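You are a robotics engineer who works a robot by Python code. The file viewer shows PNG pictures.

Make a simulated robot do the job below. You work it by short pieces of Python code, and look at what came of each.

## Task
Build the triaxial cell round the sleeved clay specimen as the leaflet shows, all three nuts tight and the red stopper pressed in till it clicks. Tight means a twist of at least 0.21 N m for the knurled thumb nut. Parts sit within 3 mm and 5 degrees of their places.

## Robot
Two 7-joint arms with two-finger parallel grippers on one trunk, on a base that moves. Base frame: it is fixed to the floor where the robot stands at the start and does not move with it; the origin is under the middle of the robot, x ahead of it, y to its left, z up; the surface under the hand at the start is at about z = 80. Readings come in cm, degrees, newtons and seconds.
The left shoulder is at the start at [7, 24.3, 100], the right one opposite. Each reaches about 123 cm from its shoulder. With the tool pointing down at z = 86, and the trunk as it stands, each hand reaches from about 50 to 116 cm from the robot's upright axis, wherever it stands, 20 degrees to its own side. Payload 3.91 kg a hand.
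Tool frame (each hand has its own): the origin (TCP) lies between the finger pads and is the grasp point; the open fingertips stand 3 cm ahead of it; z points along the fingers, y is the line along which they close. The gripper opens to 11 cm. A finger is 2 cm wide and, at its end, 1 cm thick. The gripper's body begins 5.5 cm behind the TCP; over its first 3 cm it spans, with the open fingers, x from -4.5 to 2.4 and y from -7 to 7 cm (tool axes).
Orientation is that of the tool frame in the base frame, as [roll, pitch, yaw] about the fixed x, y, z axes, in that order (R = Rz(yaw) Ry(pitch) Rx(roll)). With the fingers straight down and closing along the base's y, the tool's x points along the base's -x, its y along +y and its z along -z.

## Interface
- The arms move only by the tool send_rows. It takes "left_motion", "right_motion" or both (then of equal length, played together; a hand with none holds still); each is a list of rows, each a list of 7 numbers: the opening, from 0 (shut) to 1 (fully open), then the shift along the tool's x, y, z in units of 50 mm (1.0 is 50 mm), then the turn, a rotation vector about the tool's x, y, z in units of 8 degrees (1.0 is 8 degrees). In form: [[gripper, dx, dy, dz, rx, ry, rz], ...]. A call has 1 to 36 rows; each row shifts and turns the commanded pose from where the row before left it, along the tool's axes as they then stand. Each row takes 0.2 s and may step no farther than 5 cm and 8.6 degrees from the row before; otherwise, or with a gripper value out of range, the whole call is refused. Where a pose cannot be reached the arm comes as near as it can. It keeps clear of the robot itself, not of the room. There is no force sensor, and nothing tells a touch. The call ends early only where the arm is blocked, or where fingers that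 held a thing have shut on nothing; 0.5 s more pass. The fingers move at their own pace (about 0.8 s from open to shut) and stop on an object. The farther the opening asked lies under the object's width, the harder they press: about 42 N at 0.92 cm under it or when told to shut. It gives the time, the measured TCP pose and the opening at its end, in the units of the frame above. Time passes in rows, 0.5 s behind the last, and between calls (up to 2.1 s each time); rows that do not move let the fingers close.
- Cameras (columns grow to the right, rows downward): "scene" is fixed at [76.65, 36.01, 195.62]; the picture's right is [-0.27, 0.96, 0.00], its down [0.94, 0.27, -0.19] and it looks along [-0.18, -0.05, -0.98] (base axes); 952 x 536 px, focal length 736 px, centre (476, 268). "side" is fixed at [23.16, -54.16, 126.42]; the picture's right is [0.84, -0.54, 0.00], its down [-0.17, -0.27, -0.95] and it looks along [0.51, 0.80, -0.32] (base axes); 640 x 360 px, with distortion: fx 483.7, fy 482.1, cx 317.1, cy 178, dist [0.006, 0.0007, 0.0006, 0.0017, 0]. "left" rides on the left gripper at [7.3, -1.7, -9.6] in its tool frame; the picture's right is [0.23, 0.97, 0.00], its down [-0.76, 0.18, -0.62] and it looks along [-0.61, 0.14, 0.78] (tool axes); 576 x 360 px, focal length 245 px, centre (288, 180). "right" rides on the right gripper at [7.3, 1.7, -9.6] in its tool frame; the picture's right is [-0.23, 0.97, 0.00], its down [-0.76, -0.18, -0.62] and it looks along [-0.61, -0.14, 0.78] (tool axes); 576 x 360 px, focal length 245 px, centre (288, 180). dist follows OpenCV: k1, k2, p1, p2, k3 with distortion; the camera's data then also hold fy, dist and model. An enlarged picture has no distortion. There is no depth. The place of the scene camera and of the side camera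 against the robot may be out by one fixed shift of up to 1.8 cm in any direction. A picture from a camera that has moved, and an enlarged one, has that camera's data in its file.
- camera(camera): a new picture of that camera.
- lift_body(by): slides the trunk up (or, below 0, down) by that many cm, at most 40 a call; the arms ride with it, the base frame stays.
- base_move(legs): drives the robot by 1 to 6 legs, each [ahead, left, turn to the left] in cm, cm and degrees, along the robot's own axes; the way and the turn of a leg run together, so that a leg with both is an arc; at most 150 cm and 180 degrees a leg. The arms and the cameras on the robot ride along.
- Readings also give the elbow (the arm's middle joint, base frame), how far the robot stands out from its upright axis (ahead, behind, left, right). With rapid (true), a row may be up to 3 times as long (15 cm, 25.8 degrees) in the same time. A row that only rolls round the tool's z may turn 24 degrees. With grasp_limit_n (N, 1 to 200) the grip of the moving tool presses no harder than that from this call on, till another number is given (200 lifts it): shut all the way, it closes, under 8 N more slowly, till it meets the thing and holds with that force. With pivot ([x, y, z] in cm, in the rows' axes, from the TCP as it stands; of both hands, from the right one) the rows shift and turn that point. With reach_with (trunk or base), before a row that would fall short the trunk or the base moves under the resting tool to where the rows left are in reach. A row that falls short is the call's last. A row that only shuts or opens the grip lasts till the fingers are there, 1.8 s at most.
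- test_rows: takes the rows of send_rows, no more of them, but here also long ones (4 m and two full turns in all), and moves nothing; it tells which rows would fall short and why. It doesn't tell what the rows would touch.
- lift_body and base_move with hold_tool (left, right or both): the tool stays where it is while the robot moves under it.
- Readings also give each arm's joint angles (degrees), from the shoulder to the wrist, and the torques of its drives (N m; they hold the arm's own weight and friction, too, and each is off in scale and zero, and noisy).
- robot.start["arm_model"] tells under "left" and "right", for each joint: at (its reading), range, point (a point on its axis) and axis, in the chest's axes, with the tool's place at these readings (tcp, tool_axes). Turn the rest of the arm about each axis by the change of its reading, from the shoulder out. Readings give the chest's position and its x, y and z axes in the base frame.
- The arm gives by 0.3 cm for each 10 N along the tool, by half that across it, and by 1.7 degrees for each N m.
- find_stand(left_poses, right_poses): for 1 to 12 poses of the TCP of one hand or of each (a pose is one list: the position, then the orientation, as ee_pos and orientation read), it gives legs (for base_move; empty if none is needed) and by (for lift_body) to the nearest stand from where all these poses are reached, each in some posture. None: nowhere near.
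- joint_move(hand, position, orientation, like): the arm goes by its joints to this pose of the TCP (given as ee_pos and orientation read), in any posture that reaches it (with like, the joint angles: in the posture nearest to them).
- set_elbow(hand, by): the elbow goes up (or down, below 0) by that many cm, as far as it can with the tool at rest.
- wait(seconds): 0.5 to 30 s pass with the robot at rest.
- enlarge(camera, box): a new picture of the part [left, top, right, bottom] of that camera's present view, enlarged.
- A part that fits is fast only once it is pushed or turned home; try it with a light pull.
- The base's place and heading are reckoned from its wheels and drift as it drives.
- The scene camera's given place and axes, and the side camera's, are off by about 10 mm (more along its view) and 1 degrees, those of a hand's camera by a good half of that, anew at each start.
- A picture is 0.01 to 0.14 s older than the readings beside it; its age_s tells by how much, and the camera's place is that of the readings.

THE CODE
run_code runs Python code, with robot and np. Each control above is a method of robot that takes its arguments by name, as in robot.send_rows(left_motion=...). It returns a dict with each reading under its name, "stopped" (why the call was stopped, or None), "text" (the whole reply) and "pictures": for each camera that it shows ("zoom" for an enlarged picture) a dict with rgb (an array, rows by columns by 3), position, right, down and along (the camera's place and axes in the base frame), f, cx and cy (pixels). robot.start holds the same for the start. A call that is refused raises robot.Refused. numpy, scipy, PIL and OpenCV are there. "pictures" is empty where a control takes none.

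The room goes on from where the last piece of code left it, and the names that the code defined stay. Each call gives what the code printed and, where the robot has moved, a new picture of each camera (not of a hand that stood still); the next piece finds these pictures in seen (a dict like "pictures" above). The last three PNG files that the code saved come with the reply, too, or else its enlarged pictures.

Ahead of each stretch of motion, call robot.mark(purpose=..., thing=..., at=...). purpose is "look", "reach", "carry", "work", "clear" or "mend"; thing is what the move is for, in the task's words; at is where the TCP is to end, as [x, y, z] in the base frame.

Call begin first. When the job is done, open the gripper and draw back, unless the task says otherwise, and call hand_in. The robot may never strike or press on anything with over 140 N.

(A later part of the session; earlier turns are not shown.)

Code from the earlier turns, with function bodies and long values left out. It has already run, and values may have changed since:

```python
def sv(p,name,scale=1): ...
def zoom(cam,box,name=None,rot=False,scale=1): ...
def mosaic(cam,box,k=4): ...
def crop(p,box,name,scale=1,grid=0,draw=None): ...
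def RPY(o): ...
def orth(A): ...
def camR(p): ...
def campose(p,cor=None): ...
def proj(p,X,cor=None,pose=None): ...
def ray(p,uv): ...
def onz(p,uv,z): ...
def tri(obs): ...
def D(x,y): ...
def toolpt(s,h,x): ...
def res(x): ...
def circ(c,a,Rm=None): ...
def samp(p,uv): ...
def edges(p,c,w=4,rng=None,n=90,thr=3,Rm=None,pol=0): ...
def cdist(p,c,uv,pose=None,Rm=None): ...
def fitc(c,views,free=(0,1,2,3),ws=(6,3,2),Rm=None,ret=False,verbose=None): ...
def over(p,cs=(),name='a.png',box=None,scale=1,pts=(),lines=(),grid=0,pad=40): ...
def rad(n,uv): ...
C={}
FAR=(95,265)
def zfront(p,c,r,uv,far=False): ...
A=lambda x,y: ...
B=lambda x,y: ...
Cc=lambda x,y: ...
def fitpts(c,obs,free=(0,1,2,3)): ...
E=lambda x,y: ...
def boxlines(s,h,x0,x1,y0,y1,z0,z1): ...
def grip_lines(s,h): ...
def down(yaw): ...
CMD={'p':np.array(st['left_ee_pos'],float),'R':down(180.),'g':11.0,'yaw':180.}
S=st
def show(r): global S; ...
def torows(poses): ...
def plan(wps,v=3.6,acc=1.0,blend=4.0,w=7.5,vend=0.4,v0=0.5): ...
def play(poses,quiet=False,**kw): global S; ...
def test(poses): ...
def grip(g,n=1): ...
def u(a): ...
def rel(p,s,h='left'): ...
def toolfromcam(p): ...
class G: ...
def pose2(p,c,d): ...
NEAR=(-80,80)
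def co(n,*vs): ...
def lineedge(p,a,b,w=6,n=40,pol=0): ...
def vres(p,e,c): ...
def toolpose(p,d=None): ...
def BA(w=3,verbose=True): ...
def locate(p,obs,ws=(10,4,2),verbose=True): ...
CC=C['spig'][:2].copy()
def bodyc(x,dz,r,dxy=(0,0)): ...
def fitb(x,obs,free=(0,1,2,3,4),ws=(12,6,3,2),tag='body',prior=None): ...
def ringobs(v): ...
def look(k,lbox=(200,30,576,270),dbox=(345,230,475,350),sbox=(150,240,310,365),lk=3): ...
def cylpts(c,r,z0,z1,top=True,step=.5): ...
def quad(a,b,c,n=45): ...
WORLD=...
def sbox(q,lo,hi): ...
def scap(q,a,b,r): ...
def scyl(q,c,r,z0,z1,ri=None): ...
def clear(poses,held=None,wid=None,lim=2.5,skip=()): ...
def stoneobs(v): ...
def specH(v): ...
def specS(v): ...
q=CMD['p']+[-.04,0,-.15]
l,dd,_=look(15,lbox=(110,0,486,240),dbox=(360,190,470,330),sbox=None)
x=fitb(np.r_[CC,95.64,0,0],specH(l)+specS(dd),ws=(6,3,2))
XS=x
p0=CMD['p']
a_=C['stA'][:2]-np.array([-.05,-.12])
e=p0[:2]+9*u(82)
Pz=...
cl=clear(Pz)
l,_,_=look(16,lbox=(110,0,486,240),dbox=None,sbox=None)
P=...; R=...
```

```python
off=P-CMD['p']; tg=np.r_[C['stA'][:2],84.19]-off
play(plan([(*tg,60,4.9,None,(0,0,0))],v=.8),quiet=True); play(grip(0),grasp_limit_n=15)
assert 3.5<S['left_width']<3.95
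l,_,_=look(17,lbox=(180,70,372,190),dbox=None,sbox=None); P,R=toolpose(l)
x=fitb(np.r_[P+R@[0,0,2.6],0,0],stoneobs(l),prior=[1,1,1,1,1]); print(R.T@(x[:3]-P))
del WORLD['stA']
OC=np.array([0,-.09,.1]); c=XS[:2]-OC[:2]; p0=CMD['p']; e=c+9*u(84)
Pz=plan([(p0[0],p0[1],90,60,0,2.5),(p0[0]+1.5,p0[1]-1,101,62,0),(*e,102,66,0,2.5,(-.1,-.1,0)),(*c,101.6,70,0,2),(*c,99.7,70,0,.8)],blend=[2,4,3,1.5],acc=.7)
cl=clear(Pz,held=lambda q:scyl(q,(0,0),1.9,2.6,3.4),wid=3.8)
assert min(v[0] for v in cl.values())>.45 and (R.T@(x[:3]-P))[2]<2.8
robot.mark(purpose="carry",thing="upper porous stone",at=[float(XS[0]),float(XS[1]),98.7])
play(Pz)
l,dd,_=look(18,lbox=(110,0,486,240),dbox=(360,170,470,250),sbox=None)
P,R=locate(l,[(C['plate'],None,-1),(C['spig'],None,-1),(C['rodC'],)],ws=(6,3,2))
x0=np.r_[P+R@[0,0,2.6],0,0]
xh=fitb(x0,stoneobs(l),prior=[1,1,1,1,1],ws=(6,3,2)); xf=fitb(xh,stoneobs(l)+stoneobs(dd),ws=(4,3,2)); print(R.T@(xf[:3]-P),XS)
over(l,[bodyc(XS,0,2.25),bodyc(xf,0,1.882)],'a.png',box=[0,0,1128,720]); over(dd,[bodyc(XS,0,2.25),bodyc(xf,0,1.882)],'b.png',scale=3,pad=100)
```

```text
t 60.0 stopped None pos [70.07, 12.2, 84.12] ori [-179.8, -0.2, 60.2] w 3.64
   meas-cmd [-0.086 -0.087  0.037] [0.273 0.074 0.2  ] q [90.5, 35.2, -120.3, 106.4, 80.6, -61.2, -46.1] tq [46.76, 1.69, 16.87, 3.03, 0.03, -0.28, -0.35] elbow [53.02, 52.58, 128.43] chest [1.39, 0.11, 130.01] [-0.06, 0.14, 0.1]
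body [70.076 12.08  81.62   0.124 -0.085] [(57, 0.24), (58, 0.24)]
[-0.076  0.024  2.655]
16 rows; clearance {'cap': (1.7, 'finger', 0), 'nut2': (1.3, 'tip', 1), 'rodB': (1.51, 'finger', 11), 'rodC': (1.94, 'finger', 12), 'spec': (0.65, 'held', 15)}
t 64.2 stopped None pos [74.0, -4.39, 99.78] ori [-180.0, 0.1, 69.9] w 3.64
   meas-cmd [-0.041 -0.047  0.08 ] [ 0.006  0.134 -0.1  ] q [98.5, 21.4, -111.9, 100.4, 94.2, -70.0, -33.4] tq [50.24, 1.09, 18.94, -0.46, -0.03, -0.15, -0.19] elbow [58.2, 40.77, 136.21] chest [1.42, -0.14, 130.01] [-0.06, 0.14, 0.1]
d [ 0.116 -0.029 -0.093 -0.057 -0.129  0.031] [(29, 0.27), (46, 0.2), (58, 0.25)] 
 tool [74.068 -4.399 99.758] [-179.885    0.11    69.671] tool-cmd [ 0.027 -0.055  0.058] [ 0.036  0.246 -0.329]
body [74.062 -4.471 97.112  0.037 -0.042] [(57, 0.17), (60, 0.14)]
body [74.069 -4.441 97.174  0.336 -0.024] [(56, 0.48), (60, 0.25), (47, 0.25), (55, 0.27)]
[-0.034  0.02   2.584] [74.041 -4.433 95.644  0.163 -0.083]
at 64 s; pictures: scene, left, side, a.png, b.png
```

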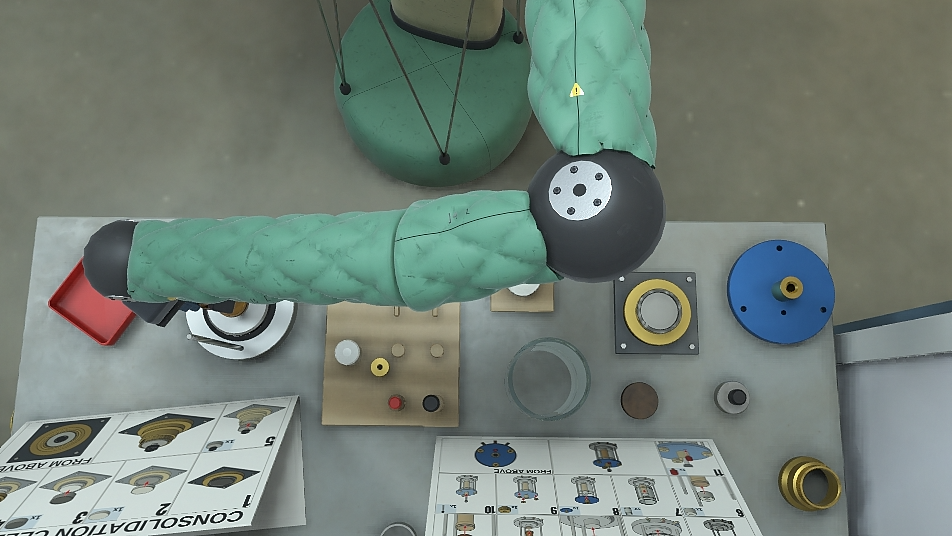

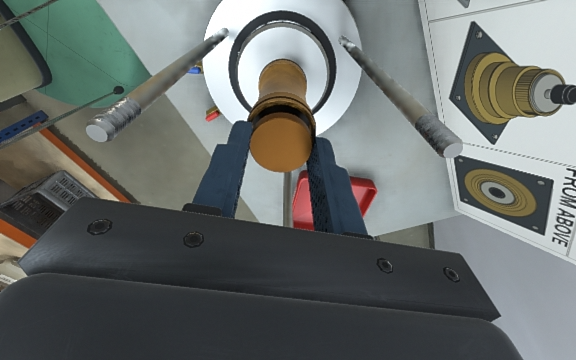

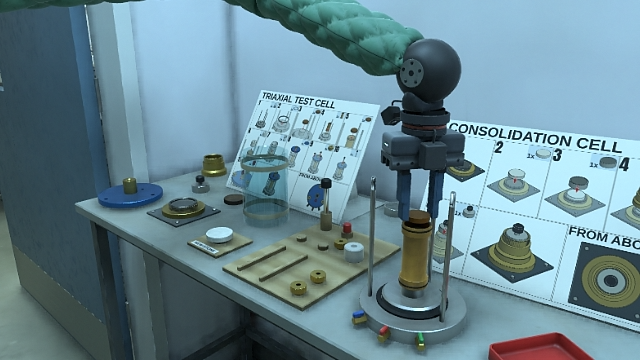

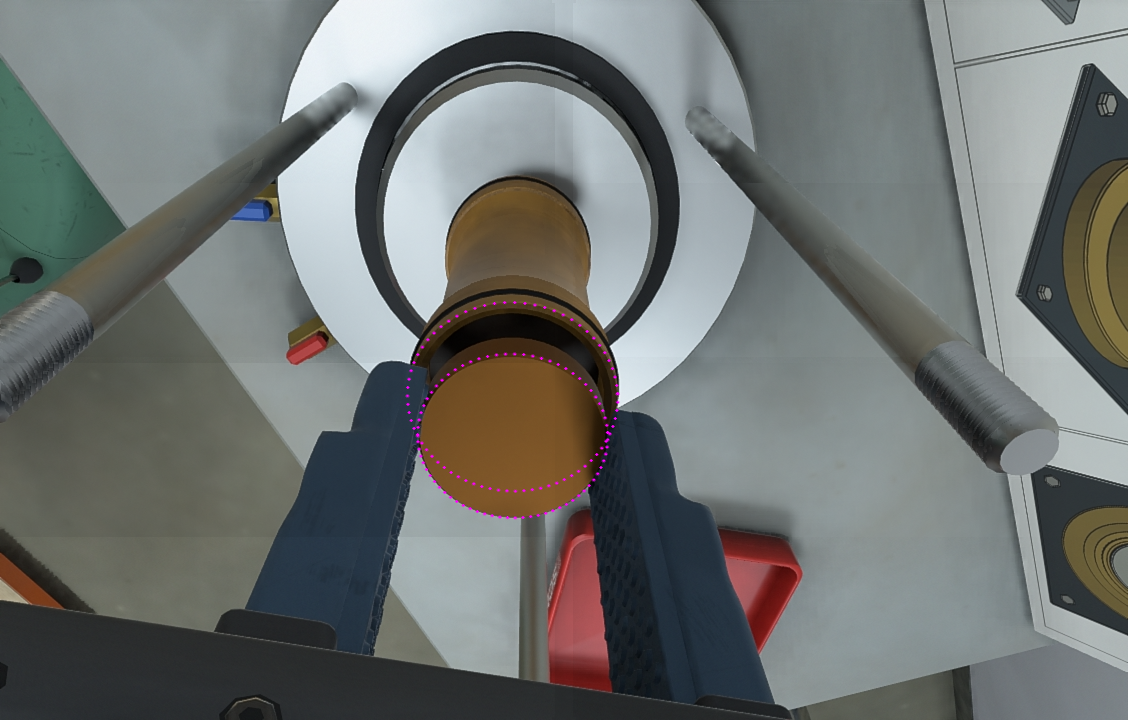

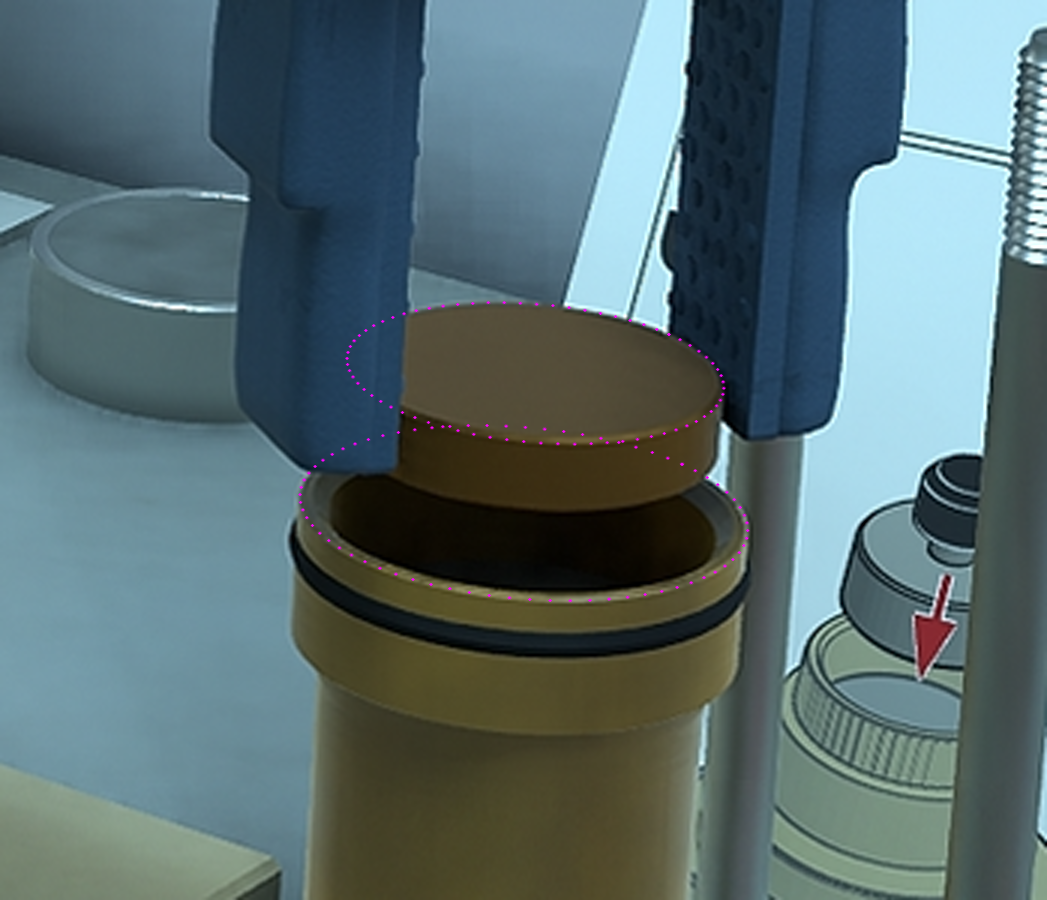

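```python
q=CMD['p']+[-.02,.02,-1.03]
play(plan([(*q,70,0)],v=.4,vend=.15,v0=.25))
robot.mark(purpose="clear",thing="upper porous stone",at=[float(CC[0]),float(CC[1]),101.5])
play(grip(5.0))
l,dd,_=look(19,lbox=(110,0,486,240),dbox=(360,170,470,250),sbox=None)
P,R=locate(l,[(C['plate'],None,-1),(C['spig'],None,-1),(C['rodC'],)],ws=(6,3,2))
x=fitb(XS,specH(l)[:3]+specS(dd)[:1],free=(0,1,2),ws=(3,2))
over(l,[bodyc(x,0,2.25),bodyc(x,-.62,1.882)],'a.png',scale=3); over(dd,[bodyc(x,0,2.25),bodyc(x,-.62,1.882)],'b.png',scale=3,pad=100)
```

```text
t 65.1 stopped None pos [73.9, -4.5, 98.82] ori [-180.0, 0.1, 69.8] w 3.64
   meas-cmd [-0.121 -0.177  0.15 ] [ 0.006  0.134 -0.2  ] q [97.8, 21.3, -112.1, 100.3, 93.5, -69.6, -33.1] tq [48.32, 0.54, 18.1, -1.68, -0.13, -0.01, -0.25] elbow [58.38, 40.79, 135.42] chest [1.42, -0.14, 130.01] [-0.06, 0.14, 0.1]
t 65.8 stopped None pos [73.86, -4.54, 98.8] ori [-179.9, 0.1, 70.2] w 5.02
   meas-cmd [-0.161 -0.217  0.13 ] [0.04  0.228 0.2  ] q [98.7, 21.0, -112.9, 100.4, 94.3, -69.0, -32.7] tq [47.87, 1.47, 16.83, -1.28, -0.01, -0.13, -0.38] elbow [58.46, 40.24, 135.97] chest [1.33, -0.24, 129.56] [-0.06, 0.14, 0.1]
d [ 0.101 -0.065 -0.1   -0.067 -0.009  0.024] [(27, 0.2), (47, 0.22), (44, 0.25)] 
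 tool [73.901 -4.455 98.781] [-179.955    0.099   70.169] tool-cmd [-0.121 -0.132  0.111] [0.022 0.176 0.169]
body [74.072 -4.419 95.674  0.163 -0.083] [(21, 0.84), (33, 1.08), (37, 1.08), (28, 0.92)]
at 66 s; pictures: scene, left, side, a.png, b.png
```

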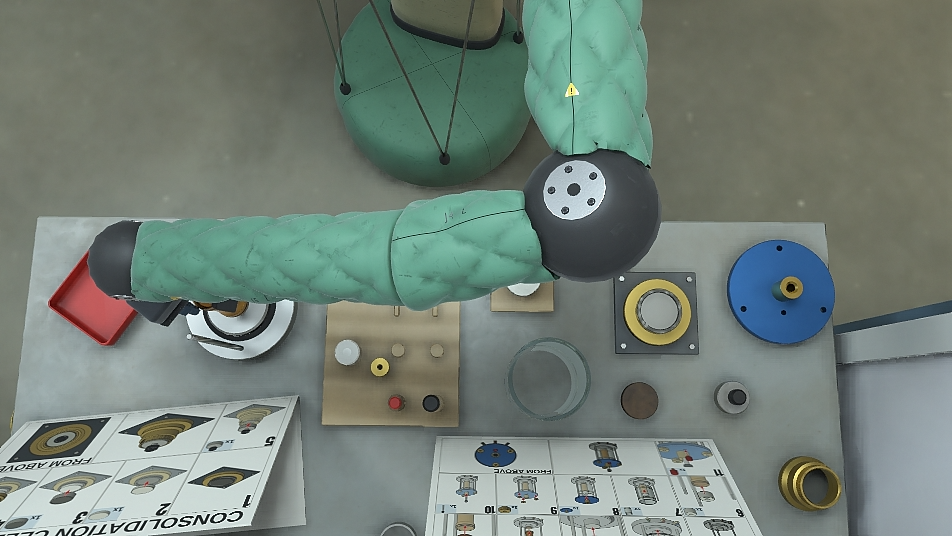

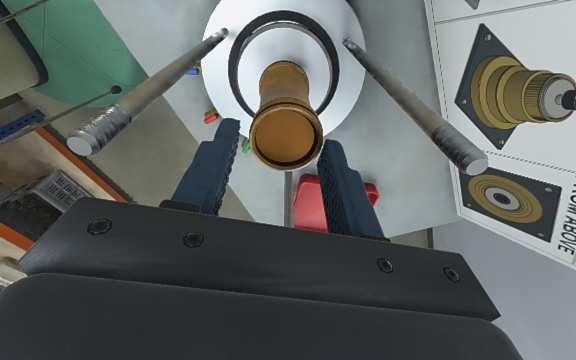

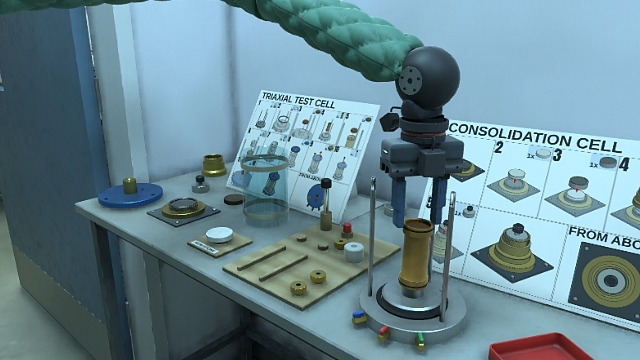

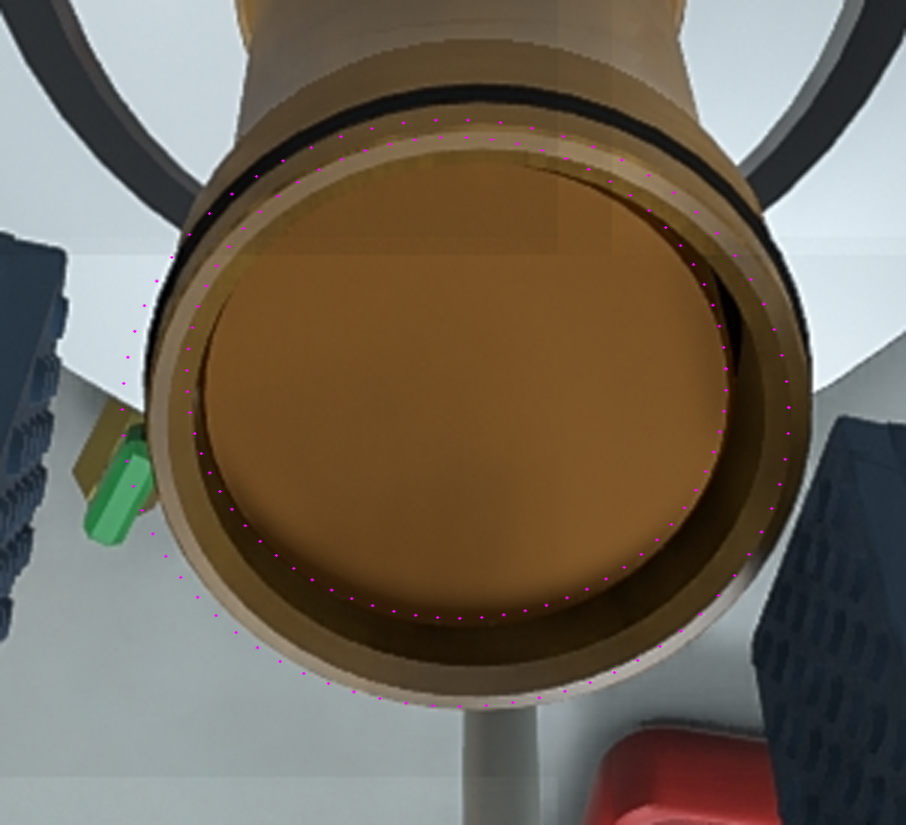

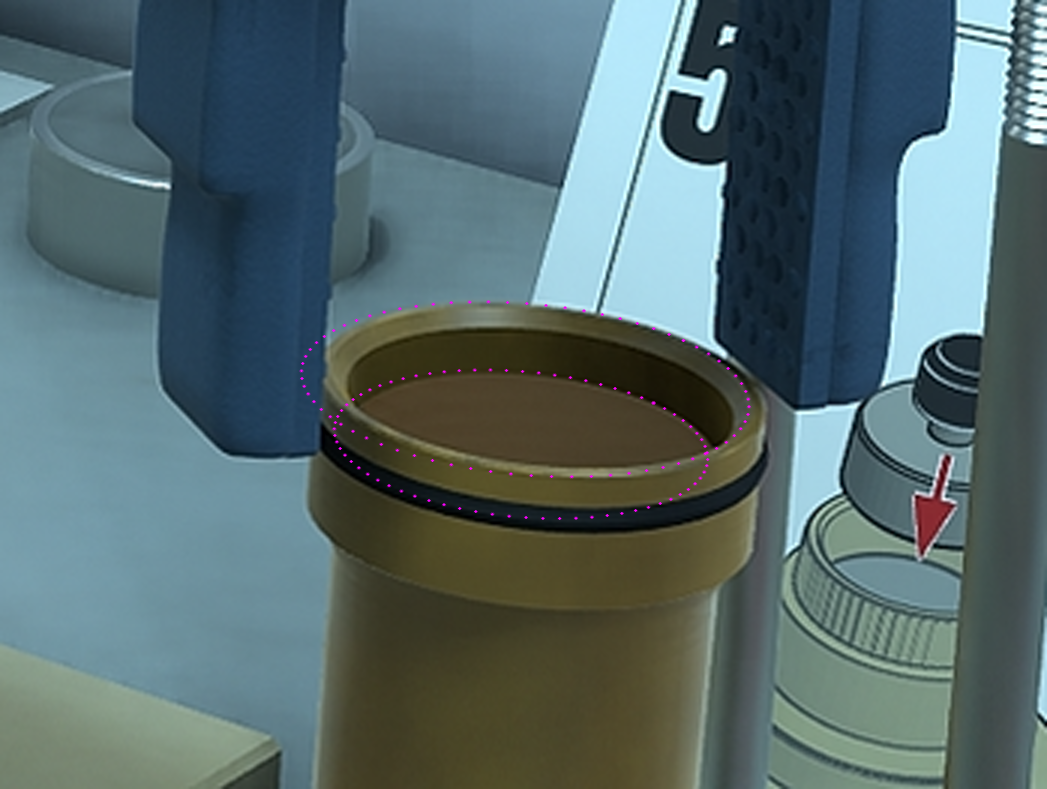

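```python
l,dd,_=look(20,lbox=(110,0,486,240),dbox=(360,190,470,330),sbox=None)
P,R=locate(l,[(C['plate'],None,-1),(C['spig'],None,-1),(C['rodC'],)],ws=(6,3,2))
for x0 in (XS,XS+[.15,-.13,0,0,0]):
    x=fitb(x0,specH(l)[:3]+specS(dd),ws=(4,3,2)); print(bodyc(x,-10.4,2.25)[0])
over(l,[bodyc(XS,0,2.25)],'a.png',scale=3); over(dd,[bodyc(XS,0,2.25),bodyc(XS,-10.4,2.25)],'b.png',scale=2,pad=100)
```

```text
d [ 0.101 -0.065 -0.1   -0.067 -0.01   0.024] [(28, 0.22), (47, 0.23), (44, 0.25)] 
 tool [73.9   -4.455 98.781] [-179.956    0.098   70.169] tool-cmd [-0.121 -0.132  0.111] [0.022 0.175 0.169]
body [74.115 -4.403 95.654  0.119  0.101] [(28, 1.03), (18, 1.07), (47, 0.54), (32, 0.53), (60, 0.26)]
[74.096 -4.381 85.254  2.25 ]
body [74.228 -4.49  95.663  0.583  0.974] [(49, 0.22), (55, 0.22), (60, 0.26), (43, 0.23), (60, 0.24)]
[74.051 -4.384 85.265  2.25 ]
at 66 s; pictures: a.png, b.png
```

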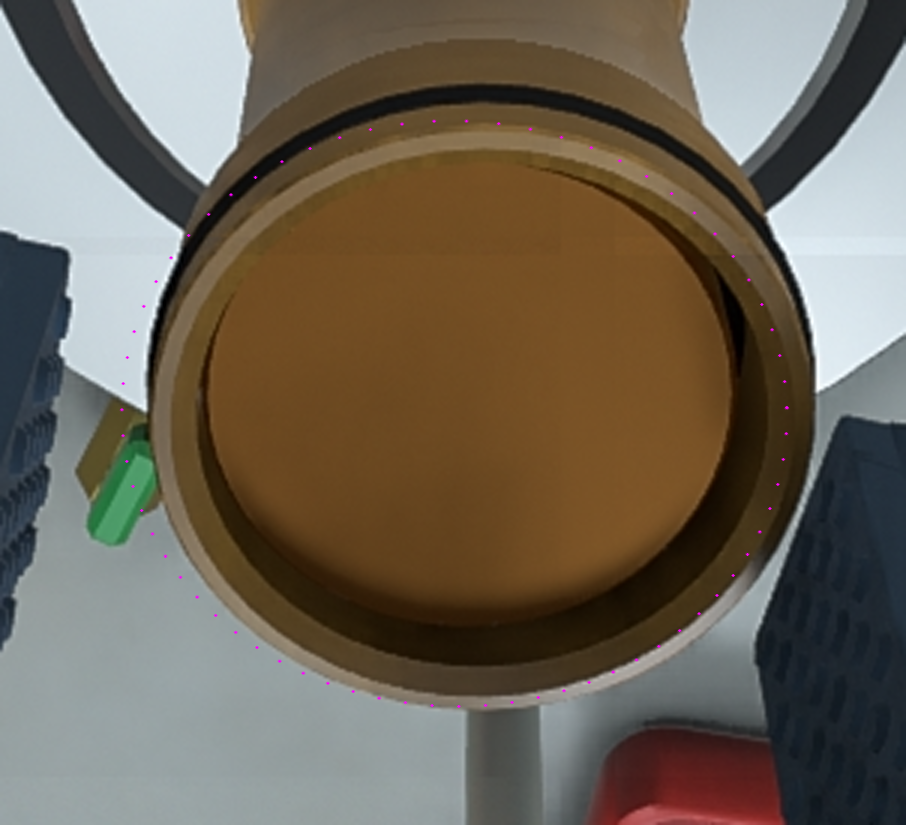

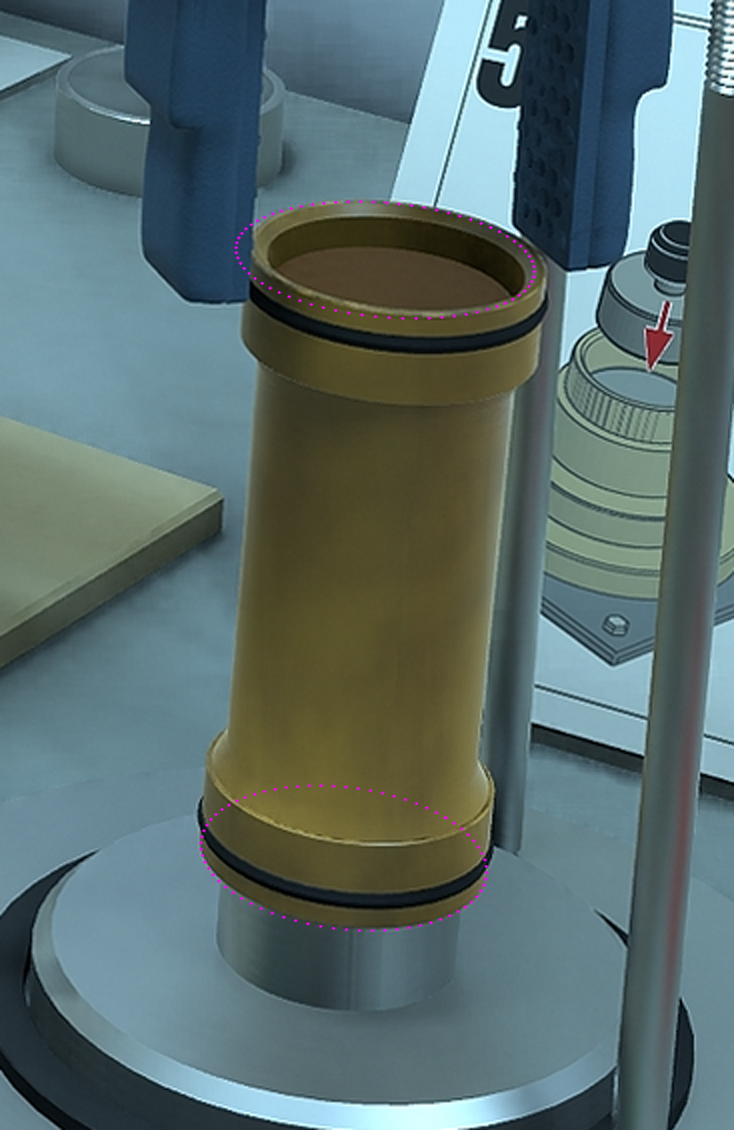

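```python
p0=CMD['p']; a_=C['capd'][:2]-np.array([-.04,-.12]); e=p0[:2]+9*u(80)
Pz=plan([(p0[0],p0[1],102,70,5.0,2),(*e,101.5,70,5.2),(*a_,98,70,5.4,None,(0,0,0)),(*a_,92,70,5.4),(*a_,87.4,70,5.4,1.8)],blend=[2.2,4,4,2]); cl=clear(Pz)
robot.mark(purpose="reach",thing="top cap",at=[float(C['capd'][0]),float(C['capd'][1]),85.15])
play(Pz)
l,dd,ss=look(21,lbox=(110,0,486,240),dbox=(360,190,470,330),sbox=(160,250,310,350))
x=fitb(XS,[(ss,-.16,1.955,None,1),(ss,0,2.118,None,1)]+specS(dd),ws=(8,4,3,2)); print(bodyc(x,-10.4,2.25)[0]); XS2=x
C['capt']=np.r_[C['capd'][:3],1.7]; C['capo']=np.r_[C['capd'][:2],83.44,1.9]
P,R=locate(l,[(C['capd'],),(C['capt'],),(C['nut3'],),(C['nut3o'],FAR,-1),(C['nut2'],),(C['stop'],)],ws=(6,3,2))
over(l,[C[k] for k in ('capd','capt','nut3','nut2','nut1','stop')],'a.png',box=[0,0,1128,720])
over(dd,[bodyc(XS,0,2.25),bodyc(XS,-10.4,2.25)],'b.png',scale=2,pad=100); over(ss,[bodyc(XS,0,2.25),bodyc(XS,-.62,1.882)],'c.png',scale=4,pad=60)
```

```text
12 rows; clearance {'rodB': (1.23, 'finger', 3), 'rodC': (1.21, 'finger', 2), 'spec': (0.39, 'tip', 0), 'cap': (1.1, 'tip', 11)}
t 69.2 stopped None pos [76.02, 14.21, 87.47] ori [-179.9, 0.1, 70.2] w 5.32
   meas-cmd [-0.229 -0.089  0.07 ] [-0.06   0.128  0.2  ] q [92.6, 35.3, -118.8, 100.4, 86.5, -62.5, -44.3] tq [47.12, 0.18, 17.9, 0.52, -0.01, -0.09, -0.29] elbow [53.34, 53.08, 130.61] chest [1.56, -0.03, 130.1] [-0.06, 0.14, 0.1]
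body [74.038 -4.427 95.651 -0.019  0.01 ] [(59, 0.18), (60, 0.15), (50, 0.32), (60, 0.22)]
[74.036 -4.43  85.251  2.25 ]
d [ 0.171  0.081 -0.1    0.017  0.001  0.027] [(60, 0.24), (46, 0.22), (58, 1.28), (60, 0.23), (60, 0.19), (0, None)] 
 tool [76.17  14.179 87.453] [-179.899    0.127   70.169] tool-cmd [-0.079 -0.12   0.053] [-0.085  0.138  0.169]
at 69 s; pictures: scene, left, side, a.png, b.png, c.png
```

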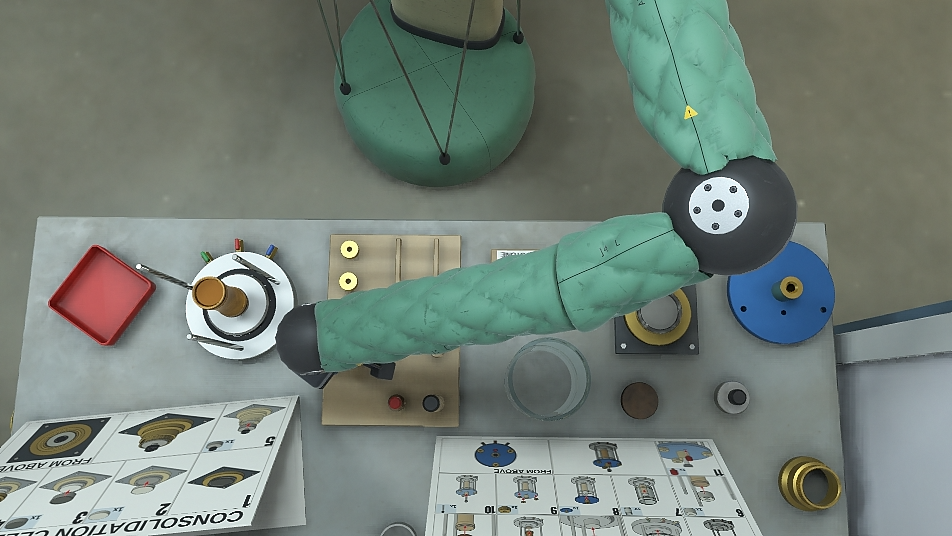

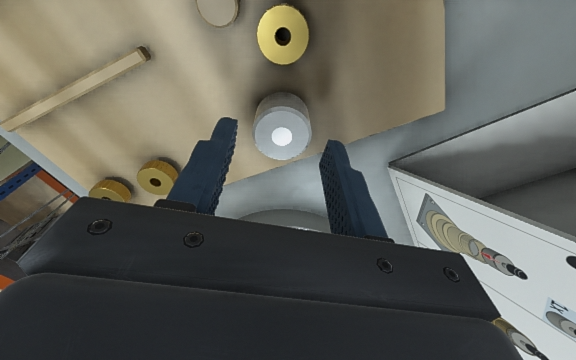

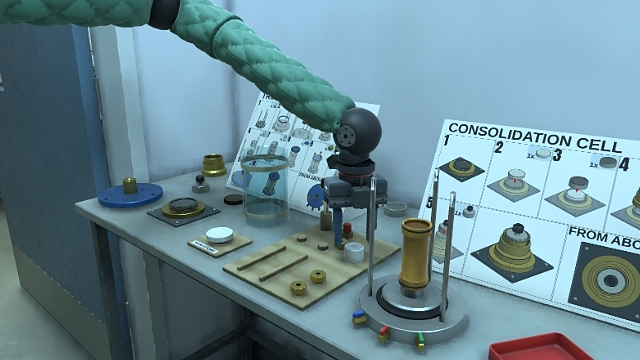

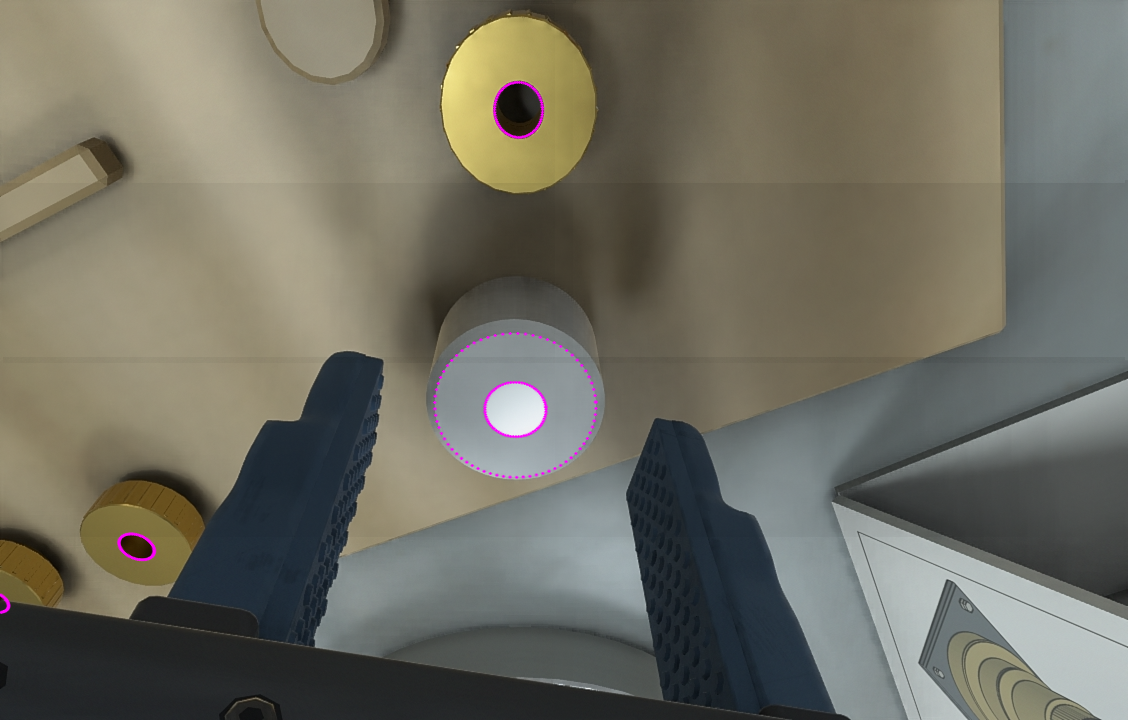

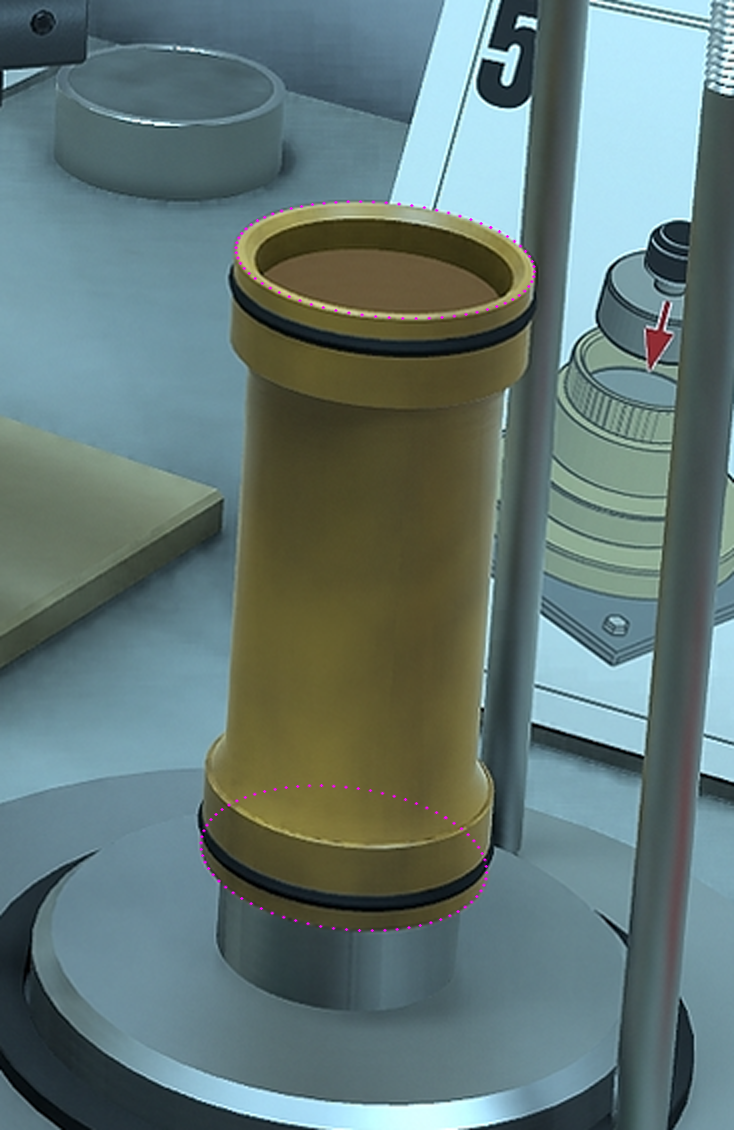

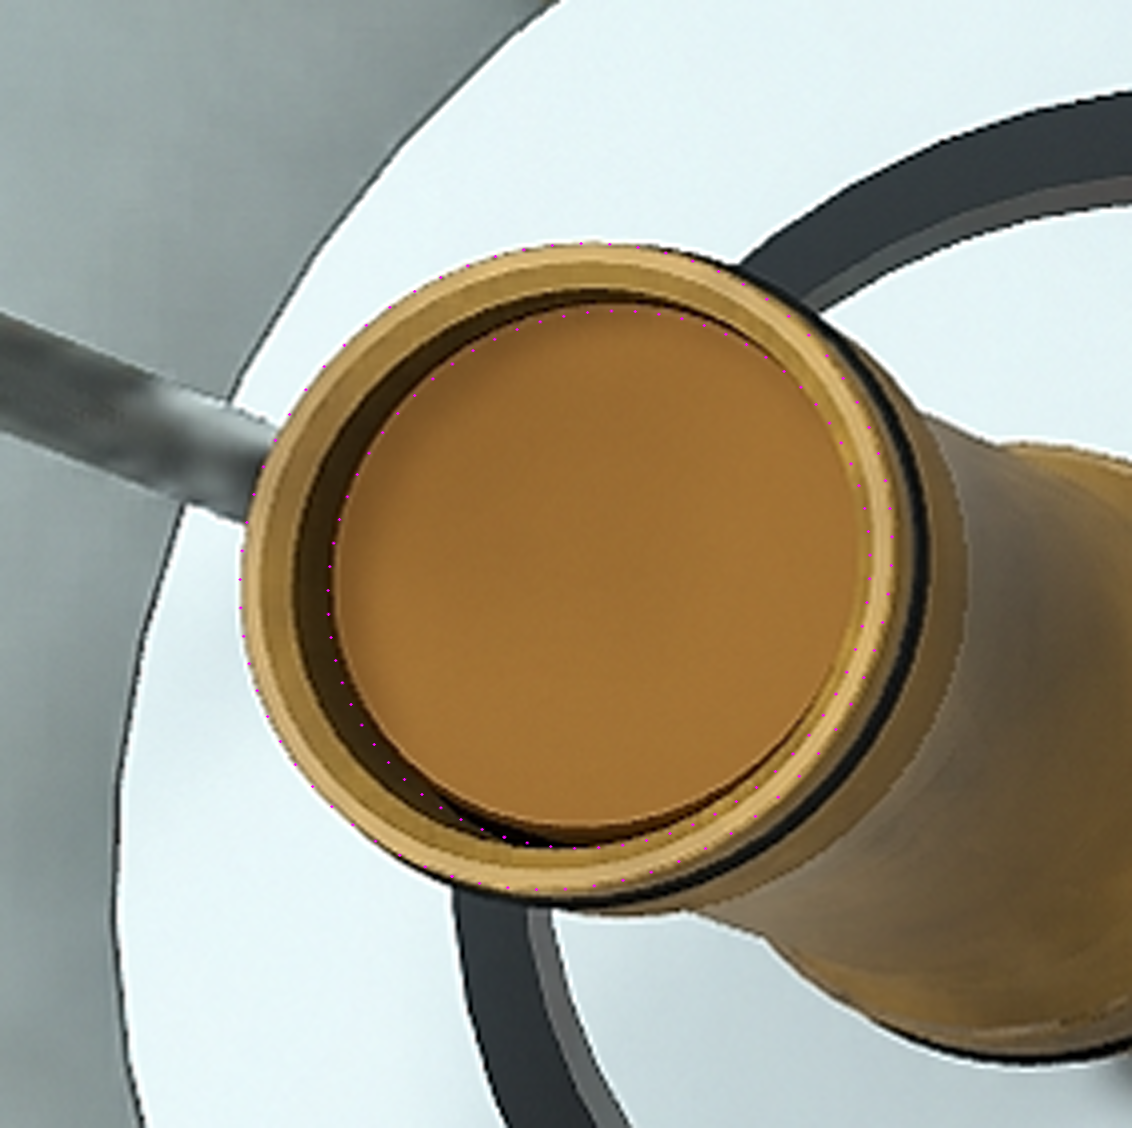

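```python
XS=XS2
off=P-CMD['p']; tg=np.r_[C['capd'][:2],85.15]-off
play(plan([(*tg,70,5.0)],v=1),quiet=True); play(grip(0),grasp_limit_n=12)
assert 3.5<S['left_width']<3.95
del WORLD['cap']
OC=np.array([-.03,-.09,.08]); c=(XS[:2]+CC)/2-OC[:2]; p0=CMD['p']; e=c+9*u(81)
Pz=plan([(p0[0],p0[1],91,70,0,2.5),(p0[0],p0[1]-1.5,102,70,0),(*e,103,70,0,2.5,(-.05,-.1,0)),(*c,102.5,70,0,2),(*c,100.55,70,0,.8)],blend=[2,4,3,1.5],acc=.7)
cl=clear(Pz,held=lambda q:scyl(q,(0,0),1.9,1.5,4.33),wid=3.8)
assert min(v[0] for v in cl.values())>.45
robot.mark(purpose="carry",thing="top cap",at=[float(XS[0]),float(XS[1]),99.4])
play(Pz)
l,dd,_=look(22,lbox=(110,0,486,240),dbox=(360,170,470,250),sbox=None)
P,R=locate(l,[(C['plate'],None,-1),(C['spig'],None,-1),(C['rodC'],)],ws=(6,3,2))
x0=np.r_[P+R@[0,0,1.5],0,0]
def capobs(v): return [(v,0,.647,None,0),(v,0,1.7,FAR,0),(v,-.2,1.9,NEAR,0)]
xh=fitb(x0,capobs(l),prior=[1,1,1,1,1],ws=(6,3,2)); xf=fitb(xh,capobs(l)+capobs(dd),ws=(3,2)); print(R.T@(xf[:3]-P),XS)
over(l,[bodyc(XS,0,2.25),bodyc(xf,0,1.7)],'a.png',box=[0,0,1128,720]); over(dd,[bodyc(XS,0,2.25),bodyc(xf,0,1.7),bodyc(xf,-2.7,1.9)],'b.png',scale=3,pad=100)
```

```text
code13:42: RuntimeWarning: divide by zero encountered in divide
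  T=np.r_[0,np.cumsum(2*ds/(vs[1:]+vs[:-1]))]; N=max(1,int(np.ceil(T[-1]-.02)))
Traceback (most recent call last):
  File "code44", line 4, in <module>
    play(plan([(*tg,70,5.0)],v=1),quiet=True); play(grip(0),grasp_limit_n=12)
         ~~~~^^^^^^^^^^^^^^^^^^^^
  File "code13", line 42, in plan
    T=np.r_[0,np.cumsum(2*ds/(vs[1:]+vs[:-1]))]; N=max(1,int(np.ceil(T[-1]-.02)))
                                                         ~~~^^^^^^^^^^^^^^^^^^^^
OverflowError: cannot convert float infinity to integer
at 69 s; pictures: none, as the robot has not moved
```

```python
_plan=plan
def plan(wps,v=3.6,**kw):
    return _plan([tuple(a[:5])+((float(a[5]) if a[5] else None,) if len(a)>5 else ())+tuple(a[6:]) for a in wps],v=float(v),**kw)
play(plan([(*tg,70,5.0)],v=1),quiet=True); play(grip(0),grasp_limit_n=12)
assert 3.5<S['left_width']<3.95
del WORLD['cap']
OC=np.array([-.03,-.09,.08]); c=(XS[:2]+CC)/2-OC[:2]; p0=CMD['p']; e=c+9*u(81)
Pz=plan([(p0[0],p0[1],91,70,0,2.5),(p0[0],p0[1]-1.5,102,70,0),(*e,103,70,0,2.5,(-.05,-.1,0)),(*c,102.5,70,0,2),(*c,100.55,70,0,.8)],blend=[2,4,3,1.5],acc=.7)
cl=clear(Pz,held=lambda q:scyl(q,(0,0),1.9,1.5,4.33),wid=3.8)
assert min(v[0] for v in cl.values())>.45
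robot.mark(purpose="carry",thing="top cap",at=[float(XS[0]),float(XS[1]),99.4])
play(Pz)
l,dd,_=look(22,lbox=(110,0,486,240),dbox=(360,170,470,250),sbox=None)
P,R=locate(l,[(C['plate'],None,-1),(C['spig'],None,-1),(C['rodC'],)],ws=(6,3,2))
x0=np.r_[P+R@[0,0,1.5],0,0]
def capobs(v): return [(v,0,.647,None,0),(v,0,1.7,FAR,0),(v,-.2,1.9,NEAR,0)]
xh=fitb(x0,capobs(l),prior=[1,1,1,1,1],ws=(6,3,2)); xf=fitb(xh,capobs(l)+capobs(dd),ws=(3,2)); print(R.T@(xf[:3]-P),XS)
over(l,[bodyc(XS,0,2.25),bodyc(xf,0,1.7)],'a.png',box=[0,0,1128,720]); over(dd,[bodyc(XS,0,2.25),bodyc(xf,0,1.7),bodyc(xf,-2.7,1.9)],'b.png',scale=3,pad=100)
```

```text
t 72.3 stopped None pos [76.09, 14.12, 85.12] ori [-179.9, 0.0, 70.2] w 3.68
   meas-cmd [-0.198 -0.179  0.023] [0.034 0.094 0.2  ] q [90.7, 34.7, -118.9, 99.0, 85.3, -61.6, -44.3] tq [47.72, 0.93, 16.77, 0.7, -0.1, -0.28, -0.36] elbow [53.36, 52.6, 128.85] chest [1.56, -0.03, 130.11] [-0.06, 0.14, 0.1]
16 rows; clearance {'nut3': (1.94, 'held', 0), 'rodC': (1.8, 'finger', 12), 'rodB': (1.74, 'finger', 11), 'spec': (0.57, 'held', 15)}
t 76.6 stopped None pos [73.99, -4.58, 100.6] ori [-179.8, -0.1, 70.3] w 3.66
   meas-cmd [-0.053 -0.228  0.05 ] [0.212 0.254 0.3  ] q [99.0, 21.2, -111.7, 100.4, 94.8, -70.4, -32.9] tq [50.6, 2.22, 18.71, -2.04, -0.08, -0.21, -0.26] elbow [58.26, 40.7, 136.64] chest [1.45, -0.22, 129.93] [-0.06, 0.14, 0.1]
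d [ 0.069  0.098  0.063  0.033  0.029 -0.   ] [(31, 0.26), (46, 0.18), (59, 0.26)] 
 tool [ 74.084  -4.577 100.495] [-179.892   -0.037   70.156] tool-cmd [ 0.041 -0.224 -0.055] [0.122 0.189 0.156]
body [74.096 -4.6   98.989 -0.885 -0.062] [(60, 0.19), (58, 0.55), (55, 0.21)]
body [74.098 -4.595 98.992 -0.16   0.081] [(60, 0.24), (54, 0.43), (55, 0.25), (60, 0.24), (48, 0.22), (45, 0.26)]
[-0.014  0.022  1.502] [74.038 -4.427 95.651 -0.019  0.01 ]
at 77 s; pictures: scene, left, side, a.png, b.png
```

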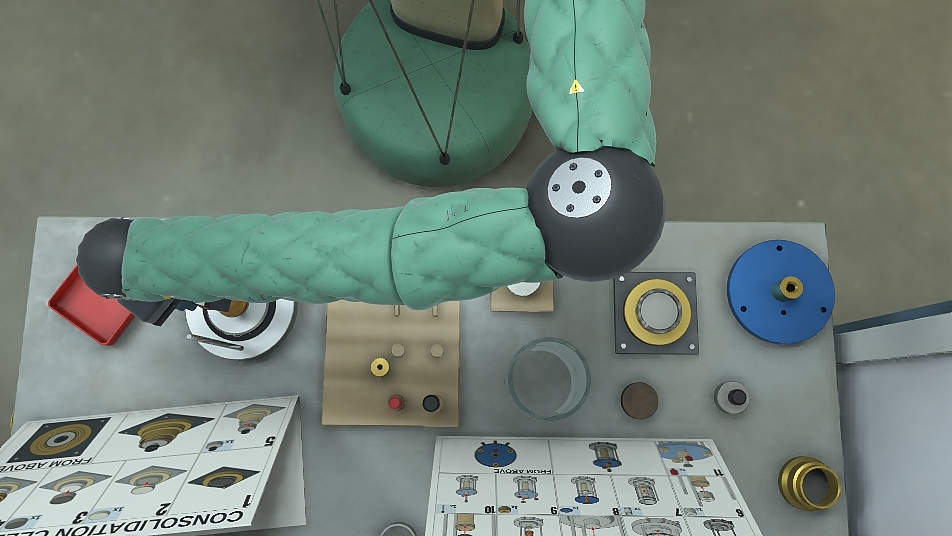

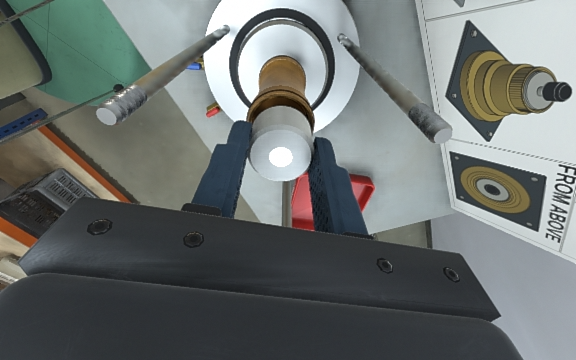

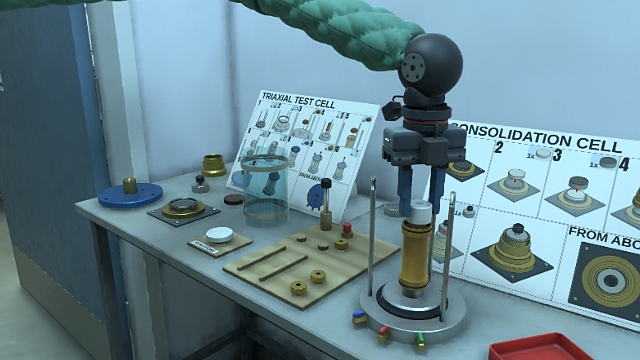

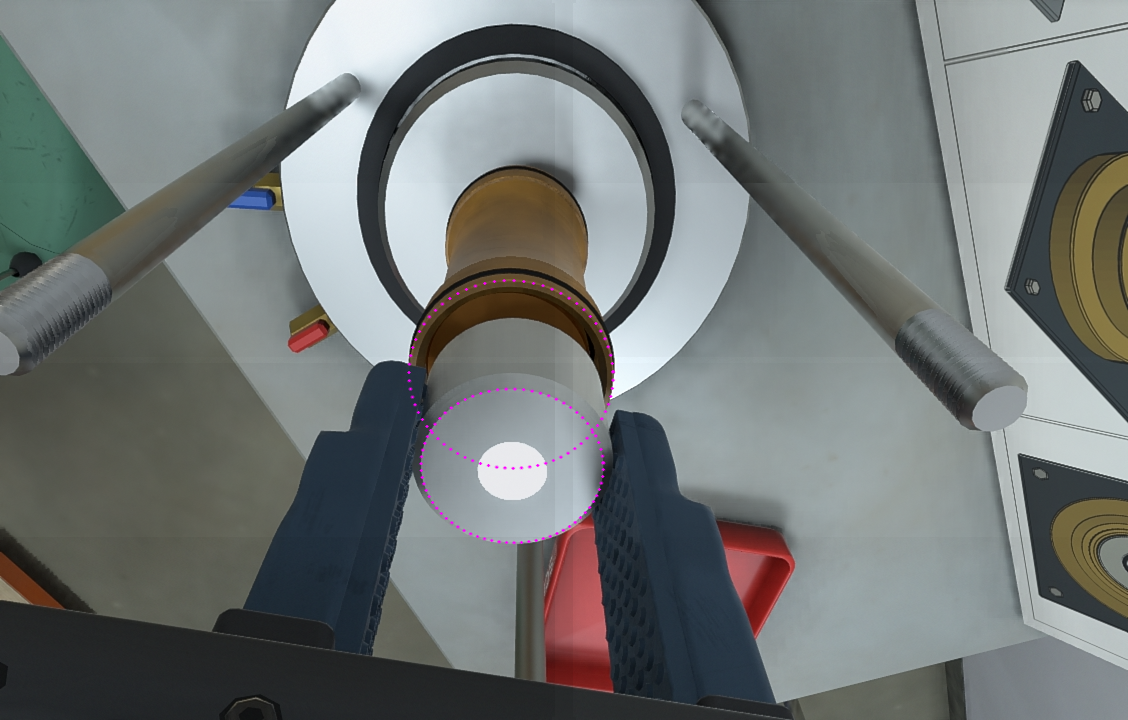

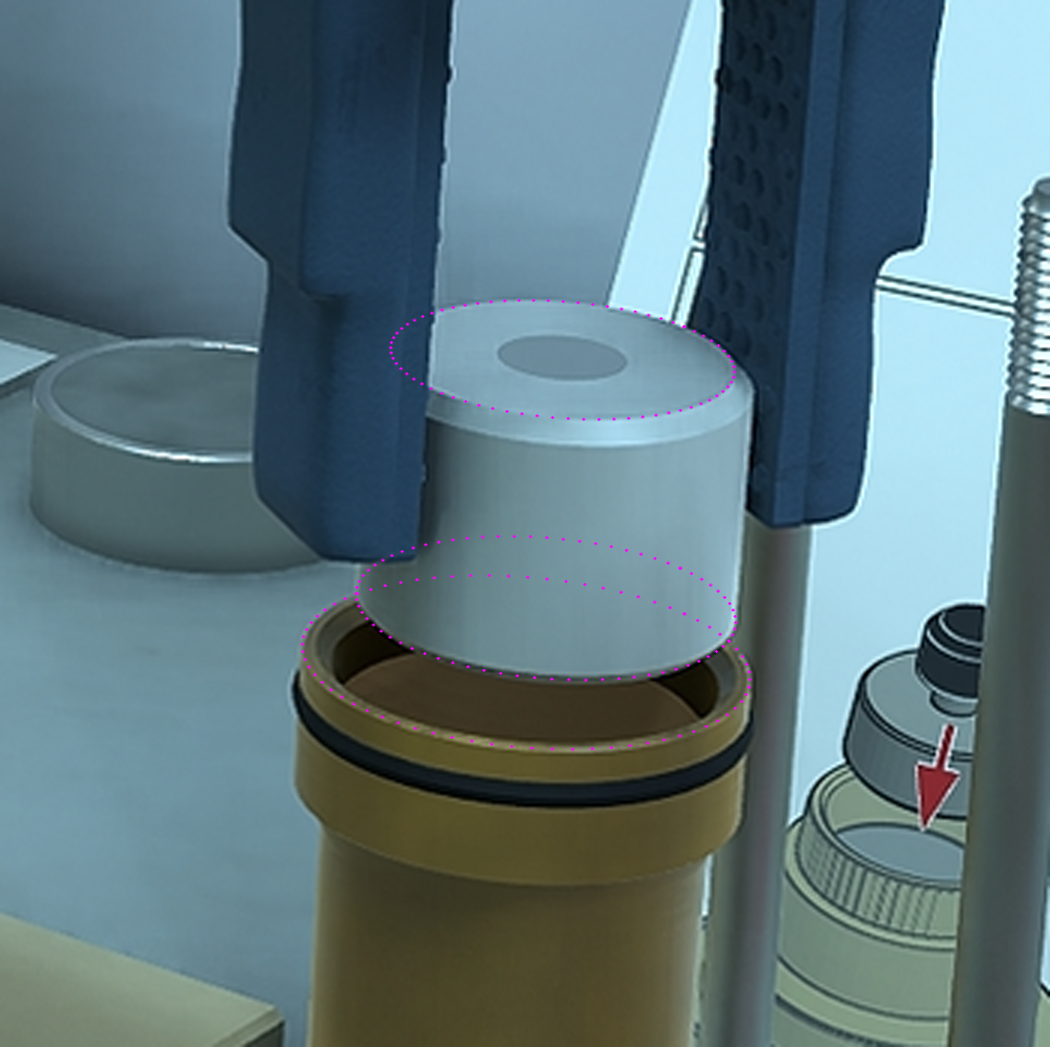

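```python
q=CMD['p']+[-.03,.08,0]
play(plan([(q[0],q[1],q[2]-.3,70,0),(q[0],q[1],q[2]-1.27,70,0)],v=.3,vend=.15,v0=.2,blend=.2))
l,dd,_=look(23,lbox=(110,0,486,240),dbox=(360,170,470,250),sbox=None)
P,R=locate(l,[(C['plate'],None,-1),(C['spig'],None,-1),(C['rodC'],)],ws=(6,3,2))
xf=fitb(np.r_[P+R@[-.01,.02,1.5],0,0],capobs(l)+capobs(dd),ws=(4,3,2)); print(R.T@(xf[:3]-P),XS)
if abs(xf[2]-97.85)<.15:
    robot.mark(purpose="clear",thing="top cap",at=[float(CC[0]),float(CC[1]),104.])
    play(grip(5.0))
    l,dd,_=look(24,lbox=(110,0,486,240),dbox=(360,170,470,250),sbox=None)
    P,R=locate(l,[(C['plate'],None,-1),(C['spig'],None,-1),(C['rodC'],)],ws=(6,3,2))
    xf=fitb(xf,capobs(l)+capobs(dd),ws=(6,3,2))
over(dd,[bodyc(XS,0,2.25),bodyc(xf,0,1.7)],'b.png',scale=3,pad=100)
```

```text
t 78.1 stopped None pos [73.67, -4.55, 99.31] ori [-179.9, -0.1, 70.3] w 3.66
   meas-cmd [-0.343 -0.278  0.03 ] [0.178 0.16  0.3  ] q [98.2, 21.1, -112.4, 100.4, 93.9, -69.5, -32.7] tq [49.78, 1.85, 19.29, -0.48, -0.09, -0.21, -0.22] elbow [58.26, 40.71, 136.01] chest [1.42, -0.22, 130.28] [-0.06, 0.14, 0.1]
d [ 0.103 -0.043  0.074  0.013  0.02  -0.008] [(29, 0.3), (46, 0.2), (56, 0.41)] 
 tool [73.96  -4.415 99.382] [-179.917   -0.069   70.206] tool-cmd [-0.052 -0.143  0.102] [0.143 0.155 0.206]
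body [73.976 -4.432 97.882 -0.1    0.04 ] [(60, 0.25), (53, 0.3), (53, 0.25), (60, 0.24), (48, 0.19), (45, 0.29)]
[-0.012  0.022  1.501] [74.038 -4.427 95.651 -0.019  0.01 ]
t 78.6 stopped None pos [73.96, -4.49, 99.31] ori [-179.8, -0.1, 70.3] w 4.93
   meas-cmd [-0.053 -0.218  0.03 ] [0.212 0.254 0.3  ] q [98.2, 21.1, -112.4, 100.3, 93.9, -69.6, -32.7] tq [49.67, 1.37, 18.24, -1.05, 0.06, -0.15, -0.24] elbow [58.33, 40.57, 136.19] chest [1.42, -0.22, 130.27] [-0.06, 0.14, 0.1]
d [ 0.133  0.181 -0.042  0.019 -0.016  0.016] [(27, 0.27), (47, 0.15), (49, 0.35)] 
 tool [73.942 -4.43  99.29 ] [-179.839   -0.1     70.143] tool-cmd [-0.071 -0.158  0.01 ] [0.199 0.217 0.143]
body [73.949 -4.408 97.85  -0.233 -0.065] [(60, 0.23), (53, 0.5), (56, 0.22), (60, 0.27), (59, 0.22), (56, 0.25)]
at 79 s; pictures: scene, left, side, b.png
```

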